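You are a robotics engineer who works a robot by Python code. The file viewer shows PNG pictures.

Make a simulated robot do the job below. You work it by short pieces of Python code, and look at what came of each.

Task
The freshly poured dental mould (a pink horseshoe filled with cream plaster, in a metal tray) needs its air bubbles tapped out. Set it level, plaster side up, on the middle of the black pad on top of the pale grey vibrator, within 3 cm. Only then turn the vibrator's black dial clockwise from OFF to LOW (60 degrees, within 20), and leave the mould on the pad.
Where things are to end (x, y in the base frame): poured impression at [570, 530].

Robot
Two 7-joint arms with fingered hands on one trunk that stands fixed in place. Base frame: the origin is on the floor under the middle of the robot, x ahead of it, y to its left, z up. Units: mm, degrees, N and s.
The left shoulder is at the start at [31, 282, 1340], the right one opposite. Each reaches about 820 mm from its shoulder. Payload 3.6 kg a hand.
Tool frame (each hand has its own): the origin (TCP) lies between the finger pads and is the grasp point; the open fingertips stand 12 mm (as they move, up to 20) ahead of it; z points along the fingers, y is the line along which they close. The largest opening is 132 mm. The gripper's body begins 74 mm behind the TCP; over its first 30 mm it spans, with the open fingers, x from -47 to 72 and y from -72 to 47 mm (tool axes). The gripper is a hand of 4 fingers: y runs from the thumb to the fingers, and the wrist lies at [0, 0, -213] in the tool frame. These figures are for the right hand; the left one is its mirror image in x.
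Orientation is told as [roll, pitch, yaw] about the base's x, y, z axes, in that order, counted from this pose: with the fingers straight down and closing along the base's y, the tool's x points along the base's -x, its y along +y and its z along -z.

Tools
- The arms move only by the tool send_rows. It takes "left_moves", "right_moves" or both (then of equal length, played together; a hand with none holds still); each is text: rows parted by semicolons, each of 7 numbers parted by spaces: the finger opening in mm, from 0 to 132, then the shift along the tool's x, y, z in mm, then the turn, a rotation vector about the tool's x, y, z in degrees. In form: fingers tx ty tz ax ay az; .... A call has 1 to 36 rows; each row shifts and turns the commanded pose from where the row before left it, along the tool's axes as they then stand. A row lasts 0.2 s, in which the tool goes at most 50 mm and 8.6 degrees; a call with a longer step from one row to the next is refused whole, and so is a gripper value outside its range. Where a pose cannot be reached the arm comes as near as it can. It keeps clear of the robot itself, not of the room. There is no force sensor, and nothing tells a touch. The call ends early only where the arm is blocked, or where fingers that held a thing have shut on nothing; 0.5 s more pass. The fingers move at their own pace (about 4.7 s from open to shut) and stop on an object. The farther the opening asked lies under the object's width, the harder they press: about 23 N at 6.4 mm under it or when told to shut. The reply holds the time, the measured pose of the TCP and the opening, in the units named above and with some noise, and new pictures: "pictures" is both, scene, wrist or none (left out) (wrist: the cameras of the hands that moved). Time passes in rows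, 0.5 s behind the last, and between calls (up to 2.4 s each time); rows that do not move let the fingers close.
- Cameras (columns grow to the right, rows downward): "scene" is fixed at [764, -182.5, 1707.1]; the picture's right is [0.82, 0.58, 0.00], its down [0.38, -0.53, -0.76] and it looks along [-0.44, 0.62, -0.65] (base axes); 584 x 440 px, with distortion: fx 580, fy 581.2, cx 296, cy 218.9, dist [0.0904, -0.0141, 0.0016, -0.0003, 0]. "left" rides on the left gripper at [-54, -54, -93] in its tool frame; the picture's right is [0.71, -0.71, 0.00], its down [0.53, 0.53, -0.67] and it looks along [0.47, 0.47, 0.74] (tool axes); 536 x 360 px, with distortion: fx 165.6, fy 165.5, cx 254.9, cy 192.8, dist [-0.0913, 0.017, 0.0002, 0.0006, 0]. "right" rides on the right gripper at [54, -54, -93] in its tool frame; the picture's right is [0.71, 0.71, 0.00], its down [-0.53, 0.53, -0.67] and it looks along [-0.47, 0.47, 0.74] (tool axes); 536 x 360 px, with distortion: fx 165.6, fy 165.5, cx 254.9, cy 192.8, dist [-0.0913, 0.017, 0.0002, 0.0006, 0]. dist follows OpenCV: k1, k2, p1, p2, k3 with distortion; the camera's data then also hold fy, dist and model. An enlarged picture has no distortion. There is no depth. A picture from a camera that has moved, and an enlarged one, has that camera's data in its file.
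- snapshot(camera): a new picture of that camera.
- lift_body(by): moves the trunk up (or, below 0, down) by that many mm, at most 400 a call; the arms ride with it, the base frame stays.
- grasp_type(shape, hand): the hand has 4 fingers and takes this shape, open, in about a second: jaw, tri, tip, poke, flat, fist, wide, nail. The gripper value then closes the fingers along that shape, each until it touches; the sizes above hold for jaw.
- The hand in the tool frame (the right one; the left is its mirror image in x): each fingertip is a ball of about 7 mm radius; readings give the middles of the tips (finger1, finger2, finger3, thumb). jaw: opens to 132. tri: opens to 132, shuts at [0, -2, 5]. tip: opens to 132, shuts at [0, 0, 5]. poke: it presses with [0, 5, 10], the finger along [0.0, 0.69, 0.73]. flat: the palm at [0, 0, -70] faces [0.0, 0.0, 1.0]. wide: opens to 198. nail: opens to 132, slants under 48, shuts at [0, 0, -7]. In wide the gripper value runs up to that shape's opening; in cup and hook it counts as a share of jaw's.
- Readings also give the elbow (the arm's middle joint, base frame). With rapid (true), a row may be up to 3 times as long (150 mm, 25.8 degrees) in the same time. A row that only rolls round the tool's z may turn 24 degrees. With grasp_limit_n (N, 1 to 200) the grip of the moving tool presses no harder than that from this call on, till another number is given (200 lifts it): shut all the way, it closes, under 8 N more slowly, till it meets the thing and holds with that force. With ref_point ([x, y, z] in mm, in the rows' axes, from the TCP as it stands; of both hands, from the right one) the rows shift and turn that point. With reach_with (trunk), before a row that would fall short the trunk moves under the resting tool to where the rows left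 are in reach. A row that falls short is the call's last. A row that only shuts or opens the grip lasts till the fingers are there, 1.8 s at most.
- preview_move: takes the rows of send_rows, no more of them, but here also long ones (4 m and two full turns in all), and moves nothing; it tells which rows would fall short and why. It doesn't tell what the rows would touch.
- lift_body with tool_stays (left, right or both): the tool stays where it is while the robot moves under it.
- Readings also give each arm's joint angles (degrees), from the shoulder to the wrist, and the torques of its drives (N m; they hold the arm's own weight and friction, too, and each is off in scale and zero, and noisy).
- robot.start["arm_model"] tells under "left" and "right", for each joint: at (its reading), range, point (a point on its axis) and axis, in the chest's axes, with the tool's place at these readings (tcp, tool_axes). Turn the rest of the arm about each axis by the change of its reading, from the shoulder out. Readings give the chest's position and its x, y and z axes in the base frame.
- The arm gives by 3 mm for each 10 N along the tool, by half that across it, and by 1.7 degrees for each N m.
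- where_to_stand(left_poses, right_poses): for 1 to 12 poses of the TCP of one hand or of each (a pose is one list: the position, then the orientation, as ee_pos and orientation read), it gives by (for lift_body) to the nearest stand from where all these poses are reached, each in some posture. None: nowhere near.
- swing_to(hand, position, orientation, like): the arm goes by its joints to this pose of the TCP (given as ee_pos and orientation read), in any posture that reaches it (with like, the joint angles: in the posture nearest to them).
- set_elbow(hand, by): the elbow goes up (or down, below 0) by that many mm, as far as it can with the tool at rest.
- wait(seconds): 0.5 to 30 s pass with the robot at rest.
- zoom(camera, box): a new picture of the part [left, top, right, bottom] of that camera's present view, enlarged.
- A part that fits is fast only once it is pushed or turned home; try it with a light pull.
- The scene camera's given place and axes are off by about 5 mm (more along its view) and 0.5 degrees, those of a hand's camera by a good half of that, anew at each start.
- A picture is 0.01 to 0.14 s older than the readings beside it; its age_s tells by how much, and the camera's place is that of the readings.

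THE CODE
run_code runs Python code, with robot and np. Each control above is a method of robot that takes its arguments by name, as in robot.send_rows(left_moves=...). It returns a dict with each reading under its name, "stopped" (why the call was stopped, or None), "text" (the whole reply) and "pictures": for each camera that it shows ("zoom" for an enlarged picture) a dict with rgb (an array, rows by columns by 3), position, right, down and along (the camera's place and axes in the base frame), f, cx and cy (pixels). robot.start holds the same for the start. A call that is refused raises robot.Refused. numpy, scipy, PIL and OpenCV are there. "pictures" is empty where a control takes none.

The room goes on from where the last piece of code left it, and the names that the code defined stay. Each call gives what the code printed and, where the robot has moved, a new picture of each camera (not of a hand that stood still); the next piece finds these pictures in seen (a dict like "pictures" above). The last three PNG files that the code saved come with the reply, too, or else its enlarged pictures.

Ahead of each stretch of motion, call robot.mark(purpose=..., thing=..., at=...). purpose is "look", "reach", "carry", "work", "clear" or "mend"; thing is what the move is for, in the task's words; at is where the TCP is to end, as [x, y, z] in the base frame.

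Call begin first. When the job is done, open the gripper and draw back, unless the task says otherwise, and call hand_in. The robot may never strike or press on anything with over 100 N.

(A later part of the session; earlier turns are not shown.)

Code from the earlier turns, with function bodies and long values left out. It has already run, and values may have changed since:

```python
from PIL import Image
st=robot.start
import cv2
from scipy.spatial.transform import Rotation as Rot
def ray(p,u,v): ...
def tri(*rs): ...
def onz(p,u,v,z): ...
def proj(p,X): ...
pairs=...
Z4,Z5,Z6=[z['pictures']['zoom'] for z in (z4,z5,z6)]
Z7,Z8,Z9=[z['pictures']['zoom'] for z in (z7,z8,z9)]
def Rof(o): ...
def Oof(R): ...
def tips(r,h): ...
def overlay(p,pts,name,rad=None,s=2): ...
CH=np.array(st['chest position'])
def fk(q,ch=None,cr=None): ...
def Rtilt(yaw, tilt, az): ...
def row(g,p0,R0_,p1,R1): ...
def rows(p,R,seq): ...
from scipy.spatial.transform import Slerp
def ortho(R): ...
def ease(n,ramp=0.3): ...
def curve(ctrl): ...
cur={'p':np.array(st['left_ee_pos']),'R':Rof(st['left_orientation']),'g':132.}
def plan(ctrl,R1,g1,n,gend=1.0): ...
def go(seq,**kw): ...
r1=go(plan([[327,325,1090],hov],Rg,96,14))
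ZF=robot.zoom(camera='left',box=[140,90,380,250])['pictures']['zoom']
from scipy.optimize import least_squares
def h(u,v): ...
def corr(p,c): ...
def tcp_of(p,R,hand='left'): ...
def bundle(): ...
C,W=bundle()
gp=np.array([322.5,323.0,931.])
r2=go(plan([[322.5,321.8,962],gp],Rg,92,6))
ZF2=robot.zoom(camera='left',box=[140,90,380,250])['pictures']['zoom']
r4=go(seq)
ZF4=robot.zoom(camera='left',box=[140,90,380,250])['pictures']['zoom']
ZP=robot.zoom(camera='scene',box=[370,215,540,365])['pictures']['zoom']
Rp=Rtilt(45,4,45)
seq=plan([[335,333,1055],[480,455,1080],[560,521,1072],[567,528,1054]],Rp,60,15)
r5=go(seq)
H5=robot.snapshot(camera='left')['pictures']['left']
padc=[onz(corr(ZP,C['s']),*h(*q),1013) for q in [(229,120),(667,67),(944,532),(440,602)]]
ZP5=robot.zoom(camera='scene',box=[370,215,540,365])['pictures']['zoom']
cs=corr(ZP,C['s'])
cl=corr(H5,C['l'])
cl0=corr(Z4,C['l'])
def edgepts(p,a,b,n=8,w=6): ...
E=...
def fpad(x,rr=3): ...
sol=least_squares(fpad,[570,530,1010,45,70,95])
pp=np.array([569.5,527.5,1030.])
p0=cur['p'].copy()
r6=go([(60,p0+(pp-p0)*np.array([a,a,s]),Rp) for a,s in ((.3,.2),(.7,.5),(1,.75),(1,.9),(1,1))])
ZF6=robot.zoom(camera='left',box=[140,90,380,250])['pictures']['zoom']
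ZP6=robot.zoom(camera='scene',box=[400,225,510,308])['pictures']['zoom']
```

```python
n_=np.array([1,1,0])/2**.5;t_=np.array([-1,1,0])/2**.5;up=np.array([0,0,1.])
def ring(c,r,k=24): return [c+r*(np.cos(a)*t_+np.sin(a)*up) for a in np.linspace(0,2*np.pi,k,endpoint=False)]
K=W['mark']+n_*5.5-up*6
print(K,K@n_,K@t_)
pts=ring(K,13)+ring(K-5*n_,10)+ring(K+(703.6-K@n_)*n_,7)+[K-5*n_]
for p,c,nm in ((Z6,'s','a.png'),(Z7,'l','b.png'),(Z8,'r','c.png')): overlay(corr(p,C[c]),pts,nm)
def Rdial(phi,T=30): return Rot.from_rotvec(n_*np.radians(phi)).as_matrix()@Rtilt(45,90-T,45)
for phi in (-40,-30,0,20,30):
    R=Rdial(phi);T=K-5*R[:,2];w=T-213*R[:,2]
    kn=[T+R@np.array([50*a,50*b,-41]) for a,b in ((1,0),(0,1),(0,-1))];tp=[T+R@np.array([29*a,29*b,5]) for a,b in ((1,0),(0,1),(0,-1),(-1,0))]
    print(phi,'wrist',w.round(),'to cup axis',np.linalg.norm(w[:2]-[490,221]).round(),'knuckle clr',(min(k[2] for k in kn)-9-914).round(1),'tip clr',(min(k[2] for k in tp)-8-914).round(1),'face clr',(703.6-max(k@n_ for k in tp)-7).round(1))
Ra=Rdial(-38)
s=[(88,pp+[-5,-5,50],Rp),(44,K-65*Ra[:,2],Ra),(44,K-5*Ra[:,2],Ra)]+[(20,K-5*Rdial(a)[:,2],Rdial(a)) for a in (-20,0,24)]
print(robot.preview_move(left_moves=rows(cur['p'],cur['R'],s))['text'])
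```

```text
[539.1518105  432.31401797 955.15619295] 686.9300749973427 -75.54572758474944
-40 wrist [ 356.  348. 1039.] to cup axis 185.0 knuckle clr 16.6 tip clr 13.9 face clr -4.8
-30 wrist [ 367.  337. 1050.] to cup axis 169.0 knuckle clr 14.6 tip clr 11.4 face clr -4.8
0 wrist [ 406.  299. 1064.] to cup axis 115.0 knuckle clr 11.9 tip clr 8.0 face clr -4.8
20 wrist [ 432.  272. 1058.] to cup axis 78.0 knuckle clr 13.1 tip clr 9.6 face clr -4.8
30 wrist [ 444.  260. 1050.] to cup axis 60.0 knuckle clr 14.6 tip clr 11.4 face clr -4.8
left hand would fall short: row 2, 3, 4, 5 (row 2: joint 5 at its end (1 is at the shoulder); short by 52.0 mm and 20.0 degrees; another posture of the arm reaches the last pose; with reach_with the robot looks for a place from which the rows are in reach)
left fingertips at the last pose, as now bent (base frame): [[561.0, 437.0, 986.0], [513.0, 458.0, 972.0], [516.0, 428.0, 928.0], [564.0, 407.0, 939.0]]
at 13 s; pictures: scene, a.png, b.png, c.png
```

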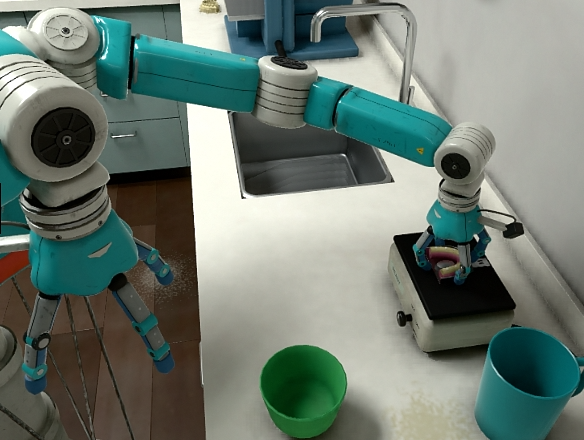

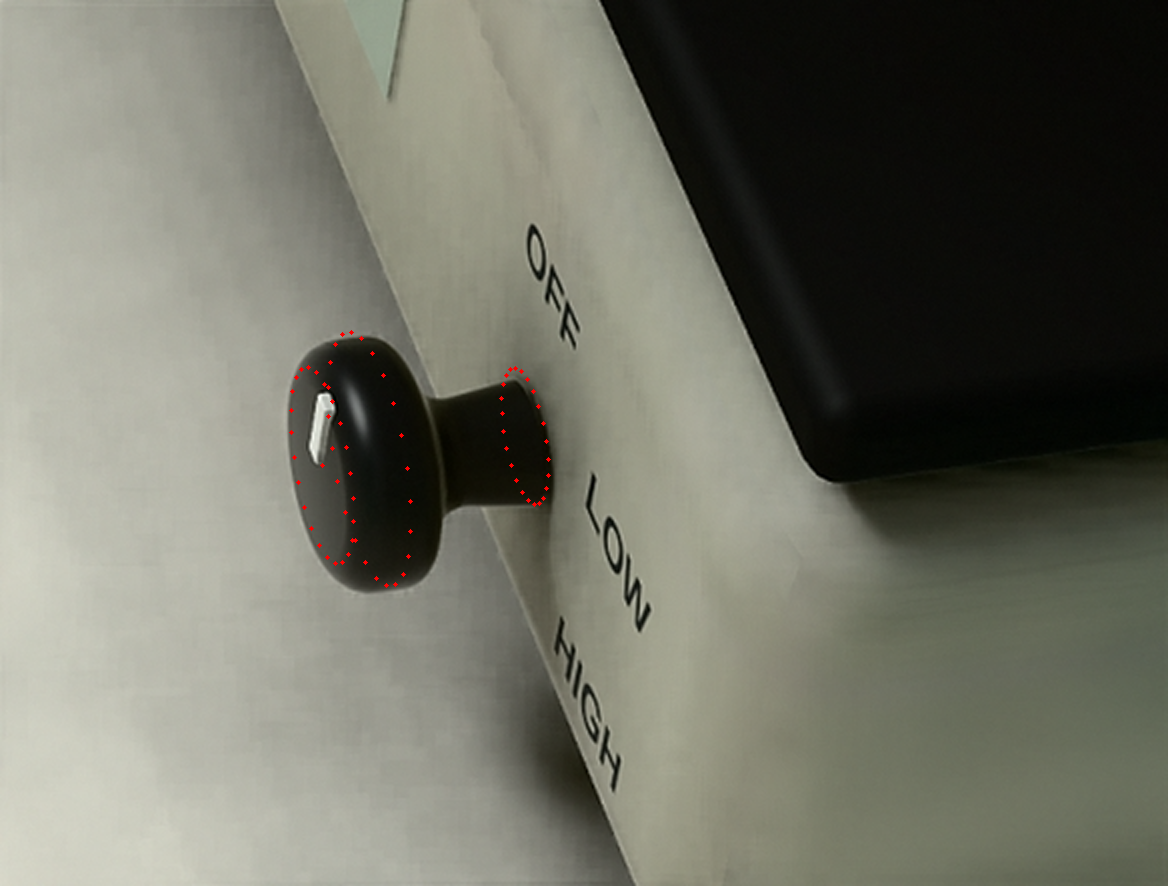

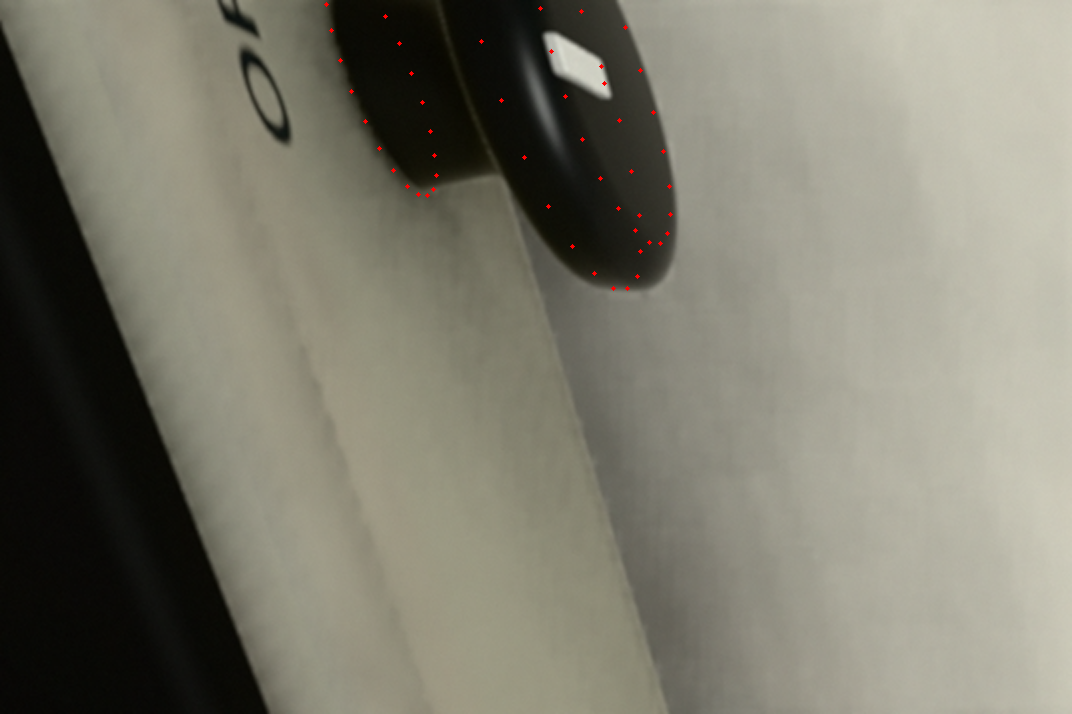

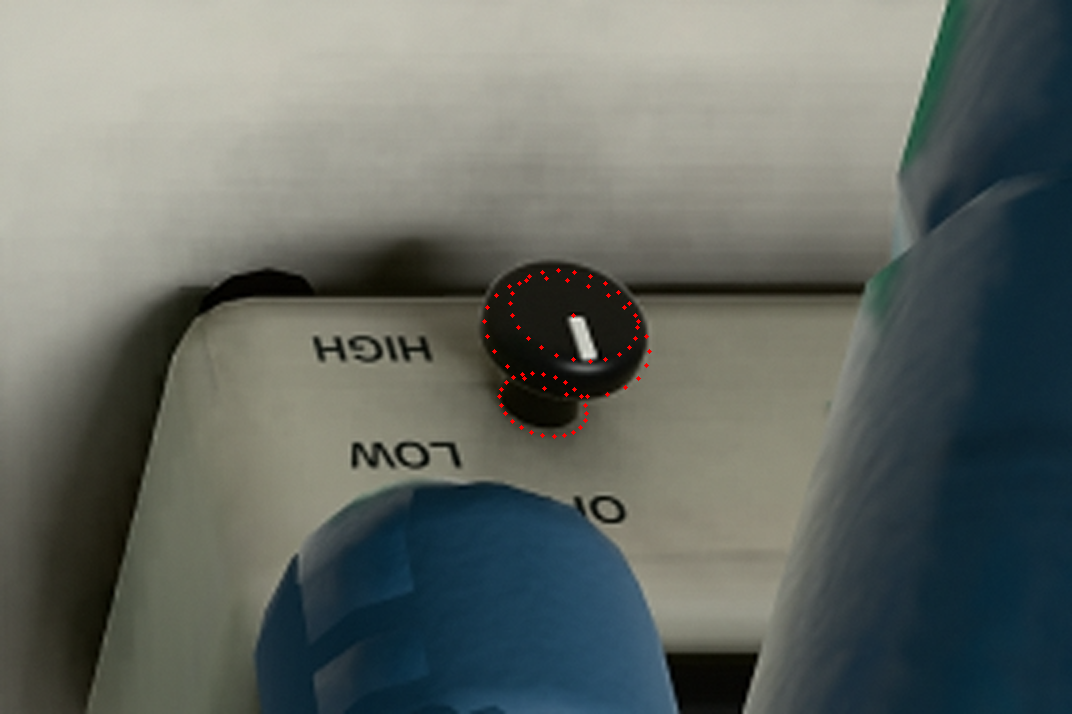

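```python
def toolpt(p,r,uv,yy=-9.5):
    R=Rof(r['left_orientation']);T=tcp_of(p,R);o,d=ray(corr(p,C['l']),*uv);o=R.T@(o-T);d=R.T@d
    return (o+d*(yy-o[1])/d[1]).round(1)
print('132',toolpt(st['pictures']['left'],st,h(293,306)),toolpt(st['pictures']['left'],st,h(305,222)))
print('95',toolpt(ZF,r1,h(25,284)),toolpt(ZF,r1,h(148,159)))
print('91',toolpt(ZF2,r2,h(38,288)),toolpt(ZF2,r2,h(166,171)))
print('62',toolpt(ZF4,r4,h(110,306)),toolpt(ZF4,r4,h(247,225)))
def ik(T,R,q0,ez=None):
    def f(q):
        p,Rq,P=fk(q);r=list(p-T)+list(Rot.from_matrix(R.T@Rq).as_rotvec()*200)+list((q-q0)*.002)
        if ez is not None:r.append((P[3][2]-ez)*.1)
        return r
    s=least_squares(f,q0);return s.x,fk(s.x)[2][3],np.abs(s.fun[:6]).max()
q0=np.array([22,59,-47,110,-150,90,0.])
for T_ in (22,):
  for phi in (-60,-40,-20,0,20):
    R=Rdial(phi,T_)
    for ez in (1060,1120,1180,1240,1300):
        q,e,err=ik(K-5*R[:,2],R,q0,ez);print(T_,phi,q.round(),e.round(),round(err,1))
```

```text
132 [-58.3  -9.5 -42. ] [-68.3  -9.5 -17.7]
95 [-59.5  -9.5 -42.7] [-60.5  -9.5 -16.5]
91 [-58.8  -9.5 -42.4] [-58.7  -9.5 -16.2]
62 [-54.5  -9.5 -39.7] [-49.7  -9.5 -15. ]
22 -60 [   5.   28.  -21.   87. -234.   44.   62.] [  75.  418. 1060.] 0.0
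22 -60 [  17.   45.  -49.   88. -224.   61.   80.] [ 127.  482. 1120.] 0.0
22 -60 [  35.   53.  -79.   89. -212.   73.   97.] [ 189.  499. 1180.] 0.0
22 -60 [  57.   51. -114.   88. -197.   83.  117.] [ 262.  470. 1240.] 0.0
22 -60 [  80.   26. -161.   87. -166.   83.  153.] [ 340.  339. 1286.] 0.1
22 -40 [   7.   27.  -21.   90. -224.   52.   33.] [  86.  413. 1060.] 0.0
22 -40 [  18.   44.  -47.   90. -214.   66.   53.] [ 135.  478. 1120.] 0.0
22 -40 [  35.   53.  -74.   91. -203.   75.   71.] [ 191.  497. 1180.] 0.0
22 -40 [  55.   53. -106.   91. -191.   80.   90.] [ 254.  479. 1240.] 0.0
22 -40 [  79.   36. -147.   90. -169.   80.  120.] [ 330.  384. 1300.] 0.0
22 -20 [  10.   25.  -21.   89. -219.   61.   10.] [ 104.  403. 1060.] 0.0
22 -20 [  21.   43.  -47.   90. -207.   73.   30.] [ 152.  468. 1120.] 0.0
22 -20 [  37.   51.  -73.   91. -195.   79.   47.] [ 203.  488. 1180.] 0.0
22 -20 [  56.   52. -102.   91. -182.   82.   66.] [ 259.  473. 1240.] 0.0
22 -20 [  77.   41. -137.   90. -164.   79.   90.] [ 322.  403. 1300.] 0.0
22 0 [  14.   23.  -22.   86. -220.   69.   -9.] [ 125.  387. 1060.] 0.0
22 0 [  25.   40.  -49.   87. -203.   81.   10.] [ 172.  453. 1120.] 0.0
22 0 [  40.   48.  -74.   87. -188.   86.   27.] [ 222.  471. 1180.] 0.0
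22 0 [  58.   48. -102.   87. -173.   86.   45.] [ 274.  455. 1240.] 0.0
22 0 [  78.   38. -135.   87. -154.   79.   67.] [ 328.  389. 1300.] 0.0
22 20 [  17.   19.  -21.   80. -225.   75.  -27.] [ 144.  365. 1060.] 0.0
22 20 [  29.   36.  -51.   81. -202.   88.   -7.] [ 194.  433. 1120.] 0.0
22 20 [  44.   43.  -77.   82. -183.   92.   10.] [ 243.  448. 1180.] 0.0
22 20 [  62.   43. -105.   82. -164.   90.   28.] [ 292.  428. 1240.] 0.0
22 20 [  81.   30. -141.   81. -140.   79.   50.] [ 340.  348. 1300.] 0.0
at 13 s; pictures: none, as the robot has not moved
```

```python
# green cup rim: fit a level circle to rim points of two cameras
rs=[(corr(Z9,C['s']),q) for q in [(117,358),(243,356),(180,304),(180,411),(135,319),(226,320)]]+[(cl,h(*q)) for q in [(860,462),(900,482),(1000,470),(1060,444),(900,408),(980,370),(1060,358)]]
f=lambda x:[np.linalg.norm((lambda o,d:o+d*(x[2]-o[2])/d[2])(*ray(p,*q))[:2]-x[:2])-x[3] for p,q in rs]
s=least_squares(f,[490,221,980,62]);cup=s.x;print('cup',cup.round(1),np.round(s.fun,1))
K=np.array([539.4,432.0,954.6]);TT=26
Ra=Rdial(-42,TT);pre=K-70*Ra[:,2]+[0,0,10]
qpre,e,err=ik(pre,Ra,np.array([55,53,-106,95,-11,-80,-90.]),1255);print('pre',pre.round(),qpre.round(),e.round(),err)
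for phi in (-42,-12,20):
    R=Rdial(phi,TT)
    for ez in (1200,1250):
        q,e,err=ik(K-5*R[:,2],R,qpre,ez);w=fk(q)[2][5]
        print(phi,q.round(),e.round(),'wrist-rim',np.hypot(np.linalg.norm(w[:2]-cup[:2])-cup[3],w[2]-cup[2]).round())
qn=np.array(r6['left_joint angles'])
for Tm,Rm,ez in (([550,510,1085],Rp,1290),([490,455,1095],Rtilt(45,12,30),1290),([440,420,1095],Rtilt(45,12,20),1290)):
    qa,e,err=ik(np.array(Tm,float),Rm,qn,ez);print('from',qa.round())
    for s in np.linspace(0,1,9):
        p,R,P=fk(qa+(qpre-qa)*s);tp=np.array([p+R@[50*a,50*b,5] for a,b in ((1,0),(0,1),(0,-1),(-1,0))])
        print('  ',p.round(),R[:,2].round(2),'lowest tip',tp[:,2].min().round(),'n',(tp@n_).max().round(),'elbow',P[3].round())
```

```text
cup [ 489.6  217.2 1000.    62.8] [-1.9 -1.7 -3.1 -1.9 -1.9 -1.5  2.7 -3.5  8.1 -0.4  5.9  2.4 -3.3]
pre [480. 402. 987.] [  53.   60. -103.  110.  -14.  -88.  -93.] [ 229.  509. 1255.] 2.6817104753718013e-05
-42 [  38.   56.  -79.   93.  -21.  -71. -104.] [ 197.  507. 1200.] wrist-rim 121.0
-42 [  56.   55. -107.   93.  -12.  -76.  -88.] [ 250.  488. 1250.] wrist-rim 121.0
-12 [  42.   52.  -77.   92.   -5.  -80. -139.] [ 220.  488. 1200.] wrist-rim 88.0
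-12 [  58.   53. -101.   92.    5.  -80. -124.] [ 263.  474. 1250.] wrist-rim 88.0
20 [  49.   45.  -82.   82.    5.  -92. -167.] [ 257.  448. 1200.] wrist-rim 49.0
20 [  63.   44. -106.   82.   21.  -88. -153.] [ 295.  428. 1250.] wrist-rim 49.0
from [  56.   60.  -43.   59. -108.   90.  -39.]
   [ 550.  510. 1085.] [ 0.05  0.05 -1.  ] lowest tip 1077.0 n 800.0 elbow [ 250.  502. 1290.]
   [ 600.  428. 1068.] [ 0.31 -0.16 -0.94] lowest tip 1049.0 n 776.0 elbow [ 249.  502. 1285.]
   [ 626.  346. 1067.] [ 0.48 -0.38 -0.79] lowest tip 1036.0 n 734.0 elbow [ 247.  502. 1280.]
   [ 634.  282. 1075.] [ 0.62 -0.53 -0.58] lowest tip 1036.0 n 693.0 elbow [ 245.  502. 1276.]
   [ 633.  250. 1082.] [ 0.74 -0.56 -0.38] lowest tip 1039.0 n 670.0 elbow [ 243.  503. 1271.]
   [ 624.  253. 1077.] [ 0.86 -0.44 -0.24] lowest tip 1031.0 n 666.0 elbow [ 240.  504. 1267.]
   [ 601.  286. 1052.] [ 0.95 -0.21 -0.22] lowest tip 1007.0 n 671.0 elbow [ 237.  506. 1262.]
   [ 555.  340. 1017.] [ 0.96  0.1  -0.27] lowest tip 974.0 n 669.0 elbow [ 233.  507. 1259.]
   [480. 402. 987.] [ 0.84  0.43 -0.33] lowest tip 952.0 n 650.0 elbow [ 229.  509. 1255.]
from [  43.   71.  -39.   96. -110.   87.  -16.]
   [ 490.  455. 1095.] [ 0.18  0.1  -0.98] lowest tip 1080.0 n 718.0 elbow [ 187.  549. 1290.]
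   [ 509.  356. 1068.] [ 0.28 -0.24 -0.93] lowest tip 1046.0 n 660.0 elbow [ 193.  544. 1284.]
   [ 516.  271. 1067.] [ 0.36 -0.54 -0.76] lowest tip 1031.0 n 603.0 elbow [ 199.  539. 1279.]
   [ 525.  215. 1078.] [ 0.47 -0.7  -0.54] lowest tip 1034.0 n 570.0 elbow [ 205.  533. 1274.]
   [ 540.  196. 1087.] [ 0.62 -0.7  -0.35] lowest tip 1039.0 n 569.0 elbow [ 211.  528. 1269.]
   [ 555.  214. 1079.] [ 0.8  -0.55 -0.24] lowest tip 1030.0 n 593.0 elbow [ 216.  523. 1265.]
   [ 557.  261. 1051.] [ 0.93 -0.28 -0.24] lowest tip 1002.0 n 625.0 elbow [ 220.  519. 1261.]
   [ 534.  328. 1014.] [ 0.95  0.07 -0.3 ] lowest tip 969.0 n 648.0 elbow [ 225.  514. 1258.]
   [480. 402. 987.] [ 0.84  0.43 -0.33] lowest tip 952.0 n 650.0 elbow [ 229.  509. 1255.]
from [  36.   75.  -34.  111. -109.   87.   -6.]
   [ 440.  420. 1095.] [ 0.2   0.07 -0.98] lowest tip 1081.0 n 658.0 elbow [ 157.  564. 1290.]
   [ 450.  321. 1070.] [ 0.24 -0.31 -0.92] lowest tip 1046.0 n 593.0 elbow [ 167.  558. 1283.]
   [ 456.  239. 1073.] [ 0.28 -0.61 -0.74] lowest tip 1036.0 n 537.0 elbow [ 176.  551. 1277.]
   [ 471.  188. 1088.] [ 0.39 -0.77 -0.51] lowest tip 1042.0 n 512.0 elbow [ 186.  545. 1271.]
   [ 497.  175. 1096.] [ 0.56 -0.76 -0.32] lowest tip 1047.0 n 524.0 elbow [ 195.  538. 1266.]
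   [ 525.  197. 1083.] [ 0.77 -0.6  -0.23] lowest tip 1034.0 n 561.0 elbow [ 204.  531. 1262.]
   [ 538.  250. 1051.] [ 0.92 -0.31 -0.25] lowest tip 1002.0 n 605.0 elbow [ 213.  524. 1259.]
   [ 525.  322. 1012.] [ 0.95  0.05 -0.32] lowest tip 967.0 n 638.0 elbow [ 221.  516. 1256.]
   [480. 402. 987.] [ 0.84  0.43 -0.33] lowest tip 952.0 n 650.0 elbow [ 229.  509. 1255.]
at 13 s; pictures: none, as the robot has not moved
```

```python
CL=robot.zoom(camera='left',box=[401,165,536,265])['pictures']['zoom']
CR_=robot.zoom(camera='right',box=[250,140,330,200])['pictures']['zoom']
CS=robot.zoom(camera='scene',box=[235,335,375,440])['pictures']['zoom']
def hring(c,r,k=36): return [np.array([c[0]+r*np.cos(a),c[1]+r*np.sin(a),c[2]]) for a in np.linspace(0,2*np.pi,k,endpoint=False)]
for p,c,nm in ((CL,'l','a.png'),(CR_,'r','b.png'),(CS,'s','c.png')): overlay(corr(p,C[c]),hring(cup,cup[3]),nm)
CH0=CH.copy()
for dz in (-100,-200,-300):
  CH=CH0+[0,0,dz]
  for phi in (-50,-40,10):
    R=Rdial(phi,TT)
    for de in (-120,-60,0,60):
        q,e,err=ik(K-5*R[:,2],R,np.array([40,59,-60,90,-170,80,60.]),1340+dz+de)
        if abs(q[4])<175: print(dz,phi,q.round(),e.round(),round(err,1))
CH=CH0
```

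```text
-100 -50 [  96.   44. -155.  108. -174.   80.  132.] [ 326.  397. 1300.] 0.0
-100 -40 [  94.   50. -147.  109. -172.   77.  113.] [ 312.  425. 1300.] 0.0
-100 10 [  60.   58.  -86.  102. -165.   95.   20.] [ 260.  489. 1180.] 0.0
-100 10 [  78.   56. -110.  102. -154.   90.   35.] [ 292.  462. 1240.] 0.0
-100 10 [  95.   45. -138.  101. -141.   78.   52.] [ 326.  396. 1300.] 0.0
-200 -40 [  84.   76. -111.  121. -173.   78.   77.] [ 223.  527. 1200.] 0.0
-200 10 [  54.   62.  -61.  111. -166.  104.    1.] [ 238.  510. 1080.] 0.0
-200 10 [  69.   66.  -83.  111. -156.  100.   14.] [ 254.  506. 1140.] 0.0
-200 10 [  87.   65. -106.  111. -147.   93.   26.] [ 271.  484. 1200.] 0.0
-300 -50 [  27.   62.  -19.  126. -174.   83.   29.] [158. 541. 920.] 0.0
-300 -50 [  35.   73.  -32.  126. -170.   82.   42.] [159. 560. 980.] 0.0
-300 -50 [  49.   82.  -52.  127. -168.   79.   54.] [ 163.  566. 1040.] 0.0
-300 -50 [  73.   87.  -82.  127. -167.   77.   67.] [ 171.  557. 1100.] 0.0
-300 -40 [  31.   60.  -19.  124. -172.   89.   18.] [173. 533. 920.] 0.0
-300 -40 [  38.   71.  -32.  125. -167.   87.   31.] [172. 554. 980.] 0.0
-300 -40 [  51.   80.  -51.  125. -163.   84.   43.] [ 174.  561. 1040.] 0.0
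-300 -40 [  74.   85.  -80.  126. -160.   80.   55.] [ 179.  553. 1100.] 0.0
-300 10 [  53.   60.  -41.  114. -166.  113.  -17.] [243. 506. 980.] 0.0
-300 10 [  65.   68.  -59.  114. -155.  108.   -4.] [ 243.  516. 1040.] 0.0
-300 10 [  82.   72.  -81.  115. -145.  102.    7.] [ 243.  511. 1100.] 0.0
at 13 s; pictures: a.png, b.png, c.png
```

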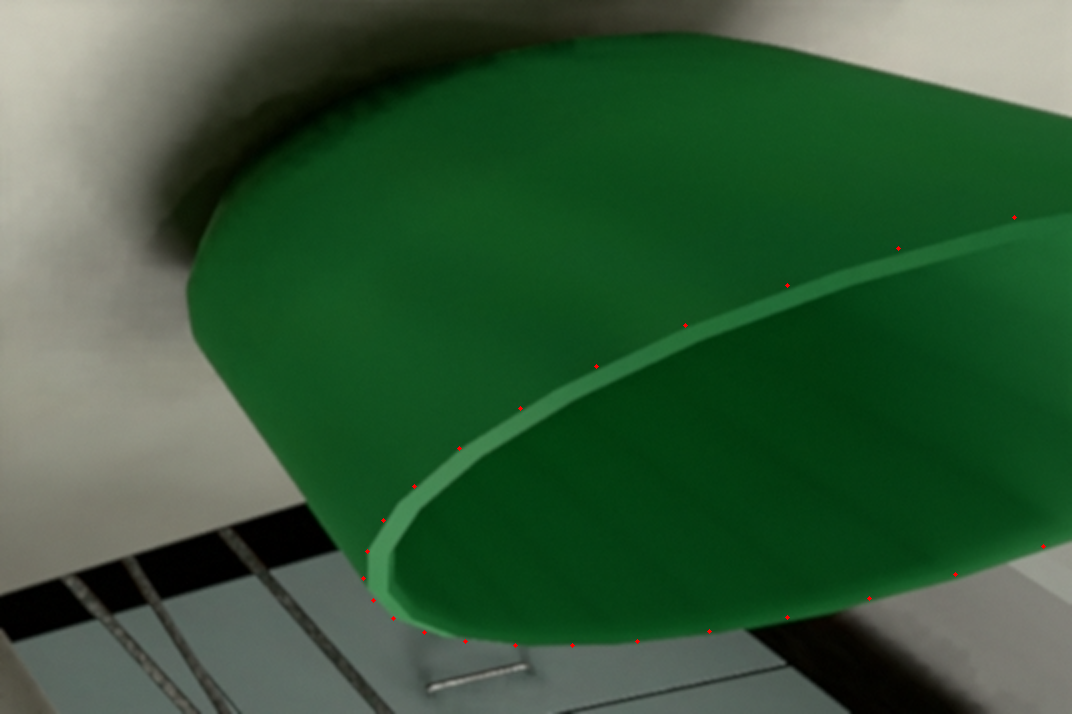

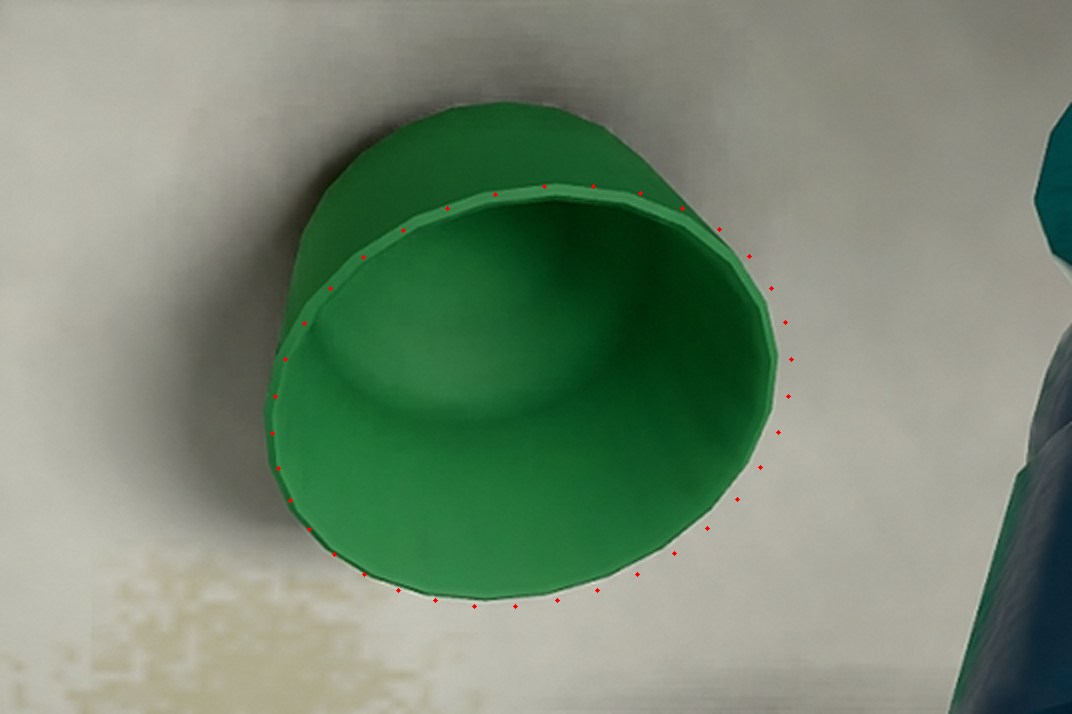

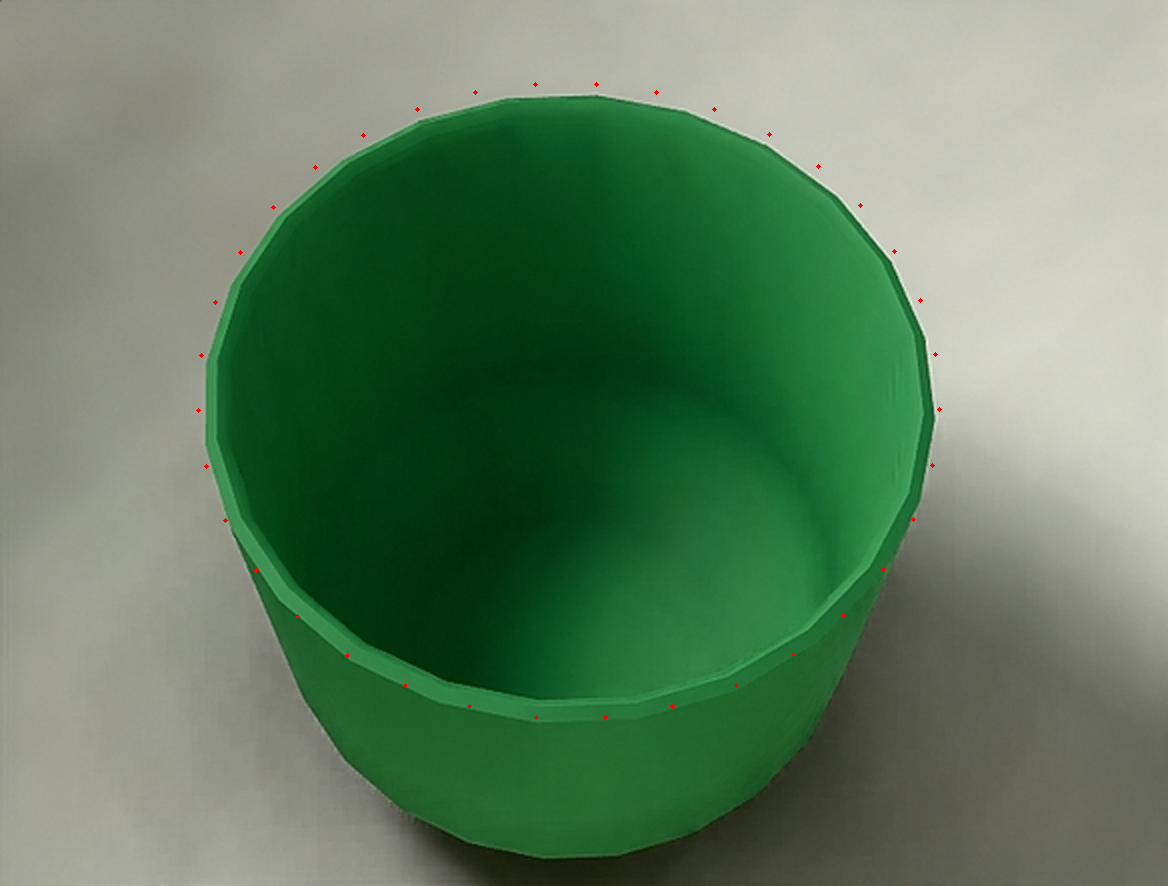

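```python
cup=np.array([490.5,216.5,1000,61.7])
def Rk(phi,psi,T=24): return Rdial(phi,T)@Rot.from_rotvec([0,0,np.radians(psi)]).as_matrix()
G=K-1.5*n_
def balls(p,R,g):
    rho=g/2+7;kn=np.interp(rho,[20,26,38,54],[48,50.5,54.5,59.5]);di=np.interp(rho,[20,26,38,54],[36,41,49.7,60.5]);out=[]
    for a,b in ((1,0),(0,1),(0,-1),(-1,0)):
        out+=[(p+R@[rho*a,rho*b,5],7.5),(p+R@[di*a,di*b,-14],9),(p+R@[kn*a,kn*b,-39],10.5)]
    out+=[(p+R@[0,0,-95],47),(p+R@[0,0,-150],40),(p+R@[0,0,-213],54),(p+R@[-54,-54,-100],24)]
    return out
def boxd(X,lo,hi):
    v=np.array([X@n_,X@t_,X[2]]);return np.linalg.norm(np.maximum(0,np.maximum(np.array(lo)-v,v-np.array(hi))))
def clr(p,R,g):
    B=balls(p,R,g)
    return np.round([min(X[2]-r-914 for X,r in B),min(boxd(X,(703.6,-130,914),(856,72,1015))-r for X,r in B),min(boxd(X,(745,-67,1014),(845,8,1040))-r for X,r in B),min(np.hypot(max(0,np.linalg.norm(X[:2]-cup[:2])-cup[3]),max(0,X[2]-cup[2]))-r for X,r in B),
      min(np.hypot(max(0,abs((X-K)@n_)-5),max(0,np.linalg.norm(np.cross(X-K,n_))-13))-r for X,r in B)],1)
def mkpath(Ra,n=20):
    pre=G-50*Ra[:,2]
    c=curve([cur['p'],[567,526,1085],[535,485,1100],[478,385,1030],pre-18*Ra[:,2],pre]);sl=Slerp([0,1],Rot.from_matrix([cur['R'],Ra]));seq=[]
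    for i,s in enumerate(ease(n,.2)):
        a=np.clip((s-.1)/.82,0,1);a=.6*a+.4*a*a*(3-2*a)
        seq.append((float(np.interp(i,[5,16],[86,40])),c(s),sl(a).as_matrix()))
    return seq
for phi,psi in ((-10,-24),(-5,-27),(0,-30)):
    Ra=Rk(phi,psi);seq=mkpath(Ra)
    ex=[(40,G-5*Ra[:,2],Ra)]+[(20,G-5*Rk(a,b)[:,2],Rk(a,b)) for a,b in ((phi/2,0),(0,-psi+10))]+[(40,G-70*Rk(0,0)[:,2]+[0,0,20],Rk(0,-psi+5))]
    print(phi,robot.preview_move(left_moves=rows(cur['p'],cur['R'],seq+ex))['text'])
    for ez in (1240,1270,1300):
        print('  ',[ik(T,Ra,np.array([60,50,-100,90,-160,80,30.]),ez)[0].round().tolist() for T in (seq[-1][1],ex[0][1])])
print('counter, vibrator, tray, cup, knob')
for g,p,R in seq+ex: print(round(g),p.round(),clr(p,R,g))
```

```text
-10 every row is in reach
left fingertips at the last pose, as now bent (base frame): [[519.0, 386.0, 1032.0], [477.0, 419.0, 1019.0], [474.0, 392.0, 973.0], [515.0, 359.0, 984.0]]
   [[55.0, 53.0, -97.0, 101.0, -178.0, 92.0, 76.0], [56.0, 51.0, -99.0, 91.0, -177.0, 83.0, 77.0]]
   [[64.0, 51.0, -110.0, 101.0, -171.0, 91.0, 85.0], [66.0, 49.0, -114.0, 90.0, -170.0, 81.0, 87.0]]
   [[74.0, 46.0, -125.0, 100.0, -163.0, 88.0, 96.0], [76.0, 43.0, -131.0, 90.0, -161.0, 78.0, 99.0]]
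-5 every row is in reach
left fingertips at the last pose, as now bent (base frame): [[519.0, 384.0, 1031.0], [478.0, 419.0, 1020.0], [473.0, 393.0, 974.0], [514.0, 359.0, 982.0]]
   [[56.0, 52.0, -97.0, 100.0, -176.0, 93.0, 74.0], [57.0, 50.0, -99.0, 90.0, -175.0, 84.0, 75.0]]
   [[65.0, 50.0, -110.0, 99.0, -168.0, 92.0, 83.0], [66.0, 48.0, -114.0, 89.0, -167.0, 82.0, 85.0]]
   [[75.0, 45.0, -124.0, 99.0, -161.0, 89.0, 93.0], [76.0, 42.0, -131.0, 89.0, -158.0, 79.0, 97.0]]
0 every row is in reach
left fingertips at the last pose, as now bent (base frame): [[520.0, 382.0, 1030.0], [480.0, 418.0, 1022.0], [472.0, 394.0, 975.0], [512.0, 359.0, 981.0]]
   [[57.0, 50.0, -97.0, 98.0, -173.0, 94.0, 72.0], [57.0, 49.0, -99.0, 88.0, -172.0, 85.0, 73.0]]
   [[66.0, 48.0, -110.0, 98.0, -166.0, 93.0, 81.0], [67.0, 47.0, -115.0, 88.0, -164.0, 83.0, 83.0]]
   [[75.0, 44.0, -124.0, 98.0, -158.0, 89.0, 91.0], [77.0, 40.0, -131.0, 88.0, -155.0, 79.0, 94.0]]
counter, vibrator, tray, cup, knob
86 [ 569.  527. 1033.] [103.3   2.3  -7.5 205.7  71.3]
86 [ 569.  527. 1042.] [112.5  11.5  -6.5 207.2  78.2]
86 [ 567.  525. 1056.] [126.2  25.2   7.2 209.2  88.6]
86 [ 564.  522. 1072.] [139.7  38.7  21.3 209.   98.6]
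86 [ 558.  515. 1086.] [150.7  49.7  33.1 205.  106.1]
86 [ 549.  503. 1093.] [154.9  54.3  39.  194.3 107.6]
82 [ 540.  489. 1093.] [151.8  54.1  41.2 179.7 103.2]
78 [ 531.  476. 1089.] [144.9  52.8  45.8 163.6  95.6]
73 [ 523.  463. 1082.] [136.4  49.6  51.  147.4  87.9]
69 [ 515.  450. 1075.] [127.2  46.4  51.3 129.9  81. ]
65 [ 508.  437. 1066.] [117.7  47.5  56.2 111.5  75.7]
61 [ 501.  425. 1058.] [108.3  52.7  64.9  93.9  72.5]
57 [ 494.  413. 1048.] [98.6 57.8 75.9 77.2 71.1]
53 [ 489.  401. 1037.] [88.1 60.2 87.8 62.  71.2]
48 [ 485.  391. 1024.] [74.3 63.9 98.9 50.  71.4]
44 [ 486.  386. 1008.] [ 58.2  64.6 104.7  38.1  67.6]
40 [491. 388. 993.] [ 43.1  60.2 101.6  24.7  56.7]
40 [498. 392. 982.] [31.7 52.5 94.7 20.4 44.9]
40 [504. 397. 976.] [26.1 45.2 88.4 21.  35.8]
40 [506. 399. 975.] [24.6 42.3 85.8 21.8 32.8]
40 [535. 428. 957.] [ 6.3  1.2 55.4 17.5  5.1]
20 [535. 428. 957.] [ 4.1  3.8 56.7 17.5 -4.9]
20 [535. 428. 957.] [14.1  5.4 65.1 15.7 -4.3]
40 [ 493.  386. 1003.] [ 54.5  61.4 105.2  27.   59.7]
at 13 s; pictures: scene
```

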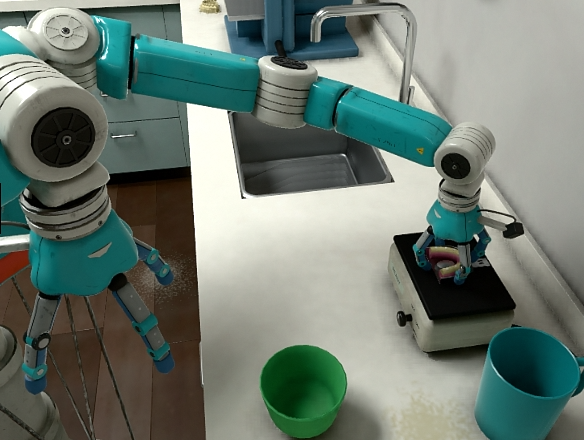

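```python
top=[564,522,1082]
robot.mark(purpose='clear',thing='dental mould',at=top)
seq=[(86,cur['p']+[0,0,0],cur['R'])];cur['g']=86
seq+=plan([[569,527,1062],top],Rp,86,4)
r7=go(seq)
ZP7=robot.zoom(camera='scene',box=[400,225,510,308])['pictures']['zoom']
overlay(corr(ZP7,C['s']),[[572,531,1014]],'b.png')
ZF7=robot.zoom(camera='left',box=[140,60,380,220])['pictures']['zoom']
Rz=Rot.from_euler('z',-40.5,degrees=True).as_matrix()
pred=[Rz@(W[k]+[-1.3,-2.2,0]-gp)+[569.5,527.5,1031.5] for k in pairs]
overlay(corr(ZF7,C['l']),pred,'a.png');overlay(corr(ZP7,C['s']),pred,'b.png')
```

```text
stopped None | aim [ 564.  522. 1082.] [-0. -4. 45.]
  clock 15.4
  left_ee_pos [563.5, 523.7, 1082.5]
  left_orientation [0.1, -4.1, 45.3]
  left_grip_width 85.8
  left_shape jaw
  left_fingertips [[-48.8, -0.1, 5.1], [-0.3, 49.6, 5.5], [51.3, -0.5, 4.9], [0.6, -50.1, 5.0]]
  left_joint angles [58.8, 57.8, -45.1, 51.4, -108.2, 89.0, -43.3]
  left_joint torques [11.8, 9.88, 2.41, 2.12, 0.1, -0.18, -0.07]
  left_elbow [262.6, 490.0, 1292.4]
  left joints allow a turn about the tool's z of [130.0, -220.0]
  chest position [1.2, -0.8, 1335.8]
at 15 s; pictures: scene, left, a.png, b.png
```

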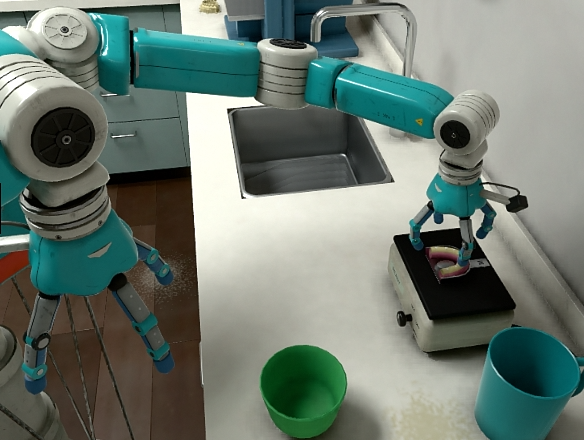

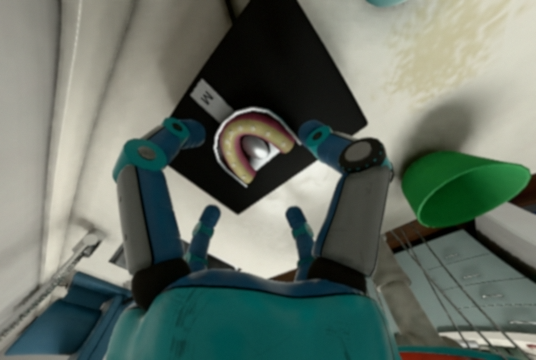

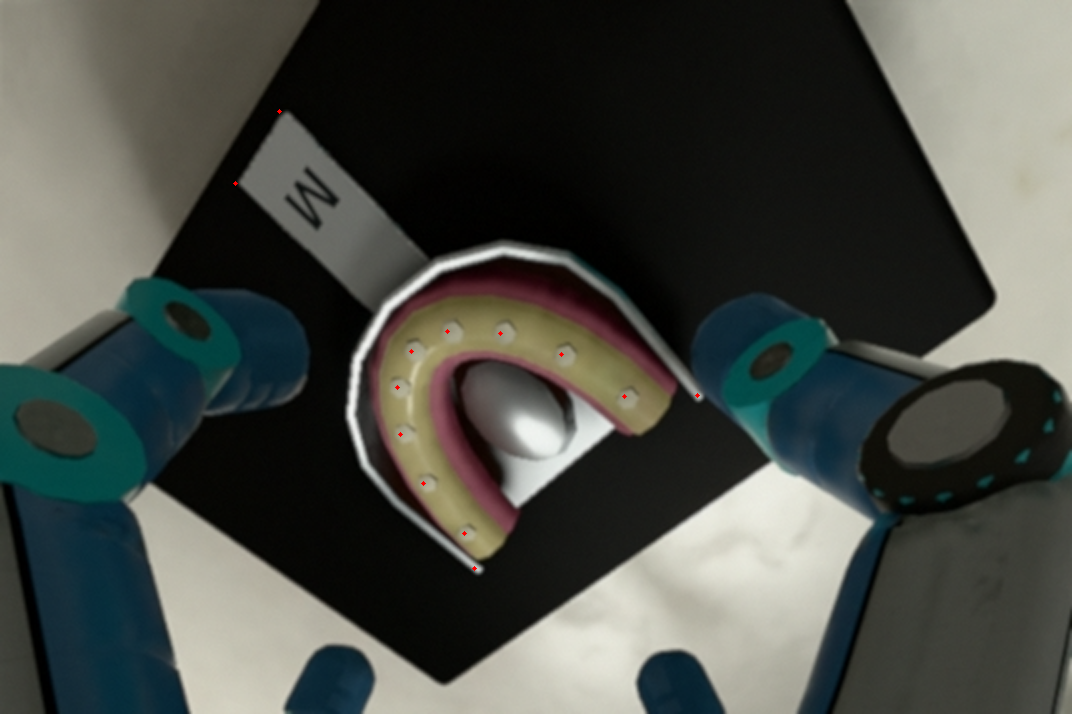

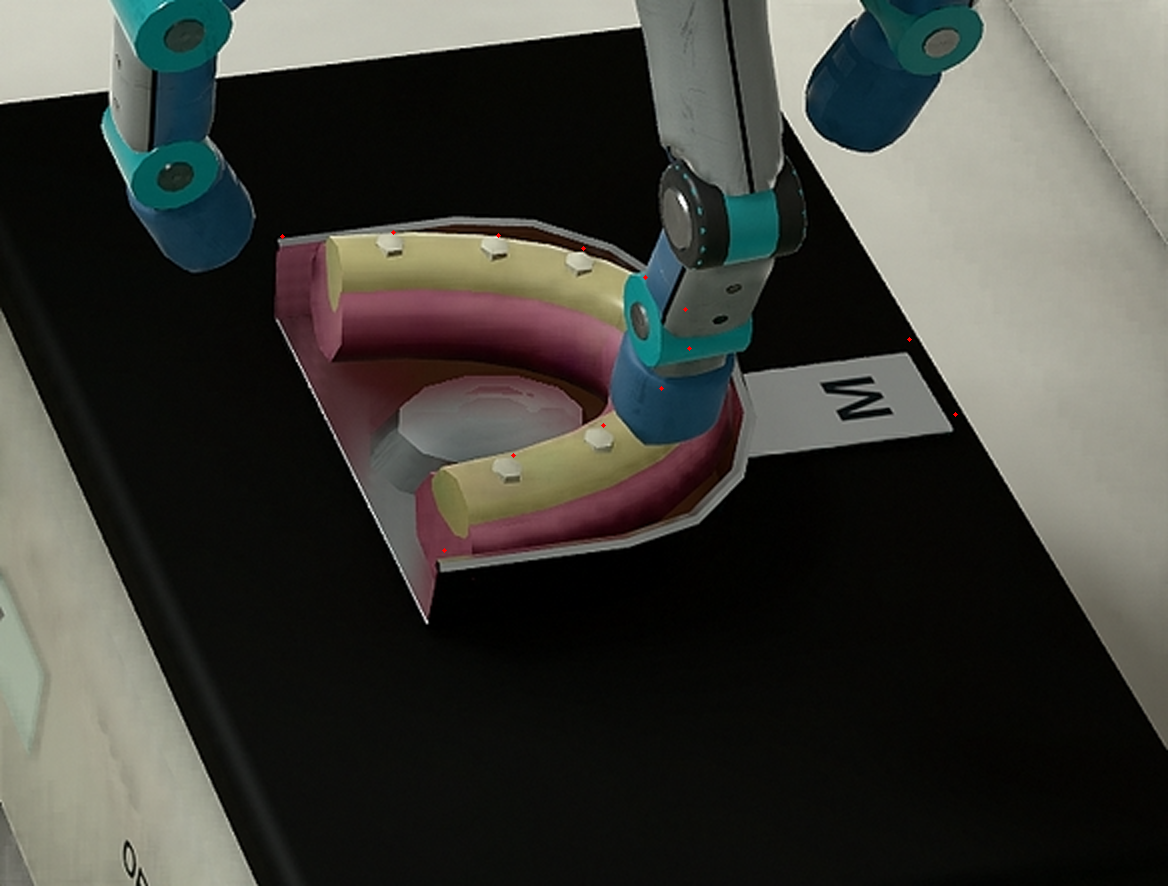

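```python
Ra=Rk(-8,-25);pre=G-45*Ra[:,2]
seq=plan([[525,472,1092],[482,388,1035],pre-20*Ra[:,2],pre],Ra,40,15,gend=.8)
print(robot.preview_move(left_moves=rows(cur['p'],cur['R'],seq+[(40,G-5*Ra[:,2],Ra)]))['text'])
cm=np.min([clr(p,R,g) for g,p,R in seq],0);print(cm)
assert cm.min()>15
robot.mark(purpose='reach',thing="vibrator's black dial",at=pre.round(1).tolist())
r8=go(seq)
H8=robot.snapshot(camera='left')['pictures']['left'];print(tcp_of(H8,Rof(r8['left_orientation'])))
kp=lambda K:ring(K,13)+ring(K-5*n_,10)+ring(K+16.6*n_,6.5)+[K-5*n_]
ZF8=robot.zoom(camera='left',box=[180,100,330,200])['pictures']['zoom']
overlay(corr(ZF8,C['l']),kp(K)+[W[k] for k in ('O','LOW','HIGH')],'a.png')
ZS8=robot.zoom(camera='scene',box=[335,275,445,358])['pictures']['zoom']
overlay(corr(ZS8,C['s']),tips(r8,'left'),'b.png',7)
```

```text
every row is in reach
left fingertips at the last pose, as now bent (base frame): [[532.0, 462.0, 993.0], [503.0, 454.0, 930.0], [544.0, 399.0, 916.0], [574.0, 408.0, 981.0]]
[23.6 37.3 30.5 30.4 28.2]
stopped None | aim [507.5 403.7 972.7] [-51.6 -49.6 100.4]
  clock 18.9
  left_ee_pos [508.4, 404.7, 972.8]
  left_orientation [-51.4, -49.5, 100.2]
  left_grip_width 40.0
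  left_shape jaw
  left_fingertips [[-27.9, -0.7, 4.3], [0.6, 26.7, 5.5], [27.5, 0.0, 5.3], [-0.2, -27.0, 4.8]]
  left_joint angles [72.5, 47.3, -121.2, 99.7, -163.9, 88.6, 91.7]
  left_joint torques [10.22, 6.04, 2.29, 1.62, -0.29, 0.19, -0.13]
  left_elbow [302.9, 434.0, 1294.2]
  left joints allow a turn about the tool's z of [280.0, -80.0]
  chest position [1.2, -0.7, 1335.8]
[509.19041339 405.69458288 974.34850586]
at 19 s; pictures: scene, left, a.png, b.png
```

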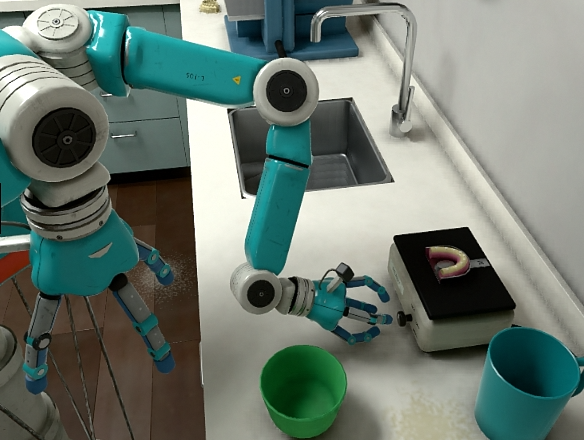

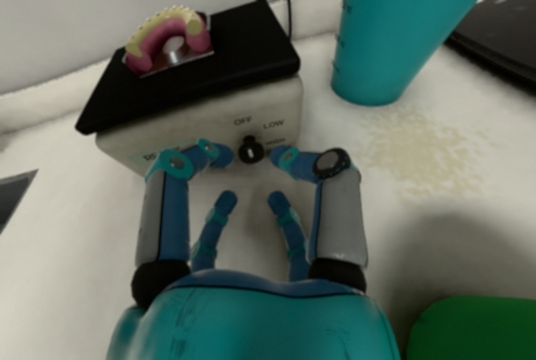

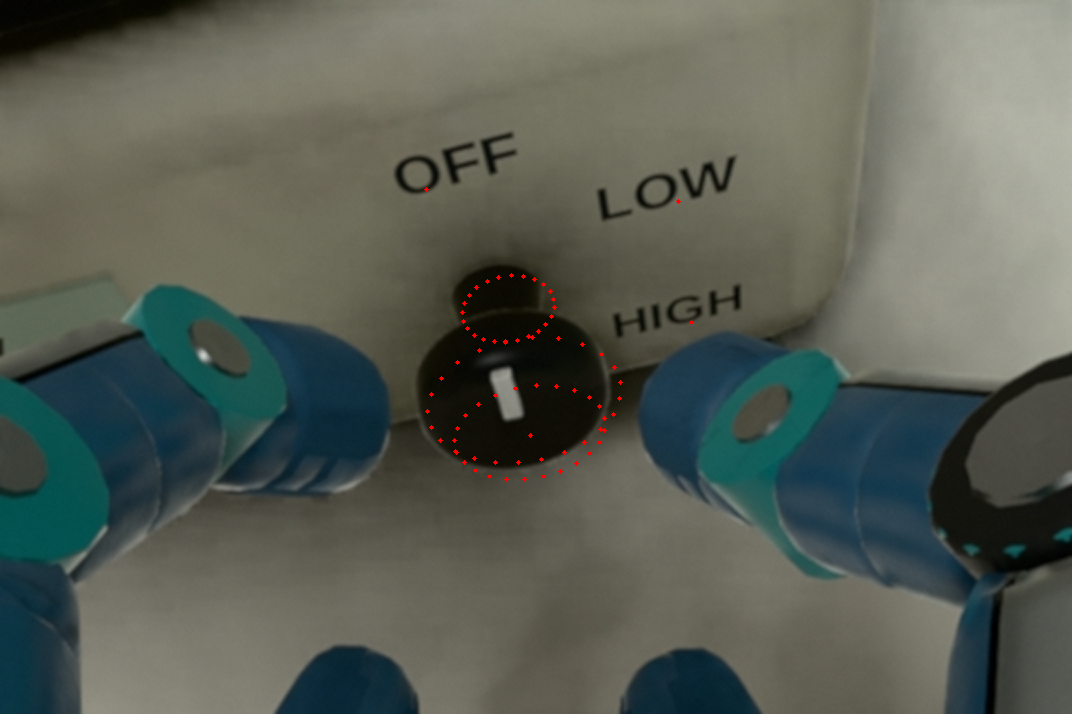

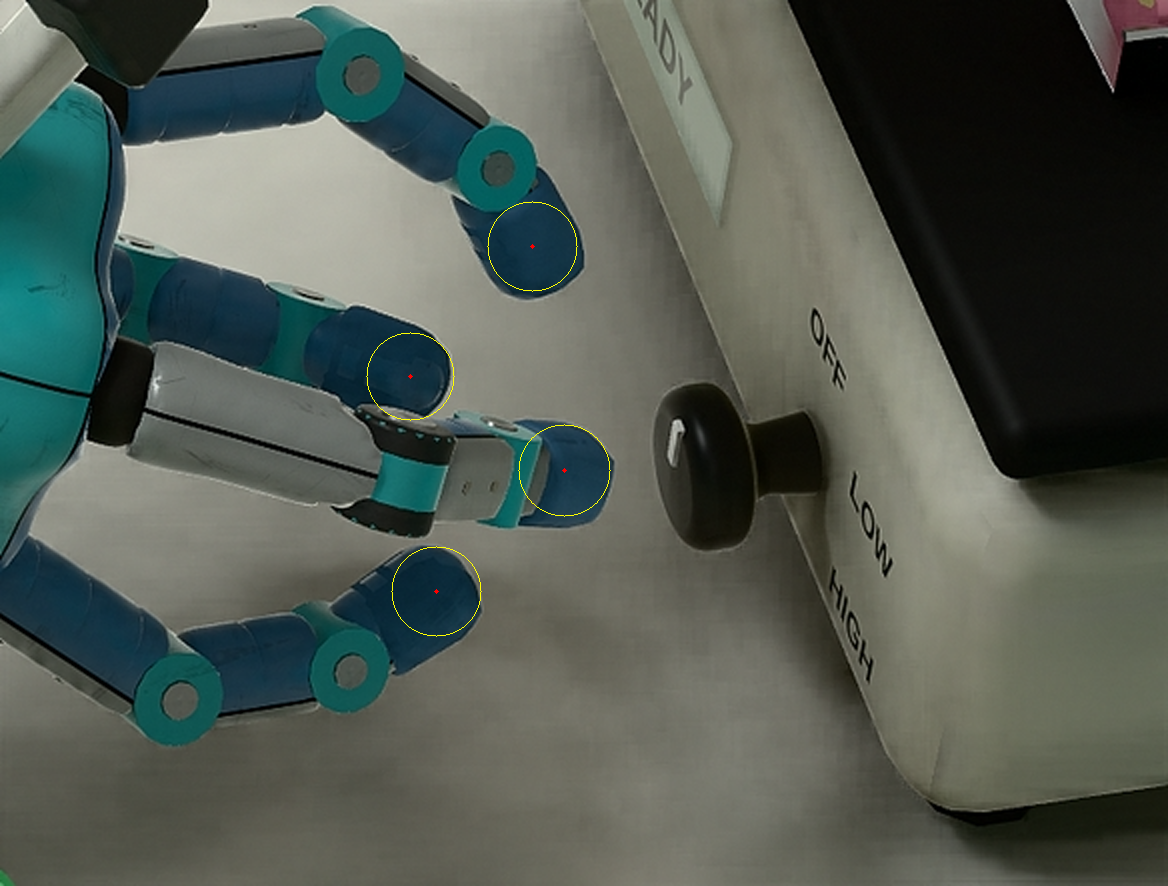

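```python
R8=Rof(r8['left_orientation'])
for name,T in (('cam',tcp_of(H8,R8)),('read',np.array(r8['left_ee_pos'])),('aim',cur['p'])):
    p=corr(ZF8,C['l']);p['position']=p['position']+T-tcp_of(H8,R8);s=corr(ZS8,C['s'])
    print(name,'knob',tri(ray(p,*h(513,388)),ray(s,*h(704,466))),'markin',tri(ray(p,*h(513,419)),ray(s,*h(673,464))),'markout',tri(ray(p,*h(501,372)),ray(s,*h(677,421))),'LOW',tri(ray(p,*h(667,189)),ray(s,*h(872,525))),'O',tri(ray(p,*h(416,175)),ray(s,*h(817,326))))
    print('   tips',tri(ray(p,*h(303,405)),ray(s,*h(532,246))),T+R8@[-28.5,0,5],tri(ray(p,*h(725,415)),ray(s,*h(562,474))),T+R8@[0,-28.5,5])
```

```text
cam knob (array([539.4, 432.5, 956.1]), [1.3, 1.3]) markin (array([535.4, 429.6, 956.4]), [1.1, 1.1]) markout (array([535.2, 428.6, 967.2]), [1.0, 1.0]) LOW (array([568.9, 427.2, 967. ]), [0.8, 0.8]) O (array([547.5, 448. , 979.2]), [0.9, 0.9])
   tips (array([509. , 424.9, 994.5]), [1.2, 1.2]) [509.33850275 426.93782193 993.99418894] (array([531.9, 394.1, 986.1]), [1.0, 1.0]) [533.11501385 395.20064746 986.78799187]
read knob (array([539. , 432.5, 954.7]), [0.4, 0.4]) markin (array([535. , 429.6, 955. ]), [0.2, 0.2]) markout (array([534.7, 428.7, 965.8]), [0.1, 0.1]) LOW (array([568.5, 427.2, 965.6]), [0.1, 0.1]) O (array([547.2, 448.4, 977.4]), [0.0, 0.0])
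   tips (array([508.6, 425.3, 992.7]), [0.3, 0.3]) [508.54808935 425.94323906 992.44568309] (array([531.4, 393.8, 985. ]), [0.1, 0.1]) [532.32460046 394.20606459 985.23948602]
aim knob (array([538.7, 432.6, 953.8]), [0.1, 0.1]) markin (array([534.7, 429.6, 954.1]), [0.3, 0.3]) markout (array([534.5, 428.8, 964.9]), [0.4, 0.4]) LOW (array([568.4, 427.1, 965. ]), [0.6, 0.6]) O (array([547. , 448.7, 976.5]), [0.3, 0.3])
   tips (array([508.2, 425.8, 991.4]), [0.1, 0.1]) [507.61737338 424.91495777 992.37070704] (array([531.1, 393.6, 984.5]), [0.5, 0.5]) [531.39388449 393.1777833  985.16450997]
at 19 s; pictures: none, as the robot has not moved
```

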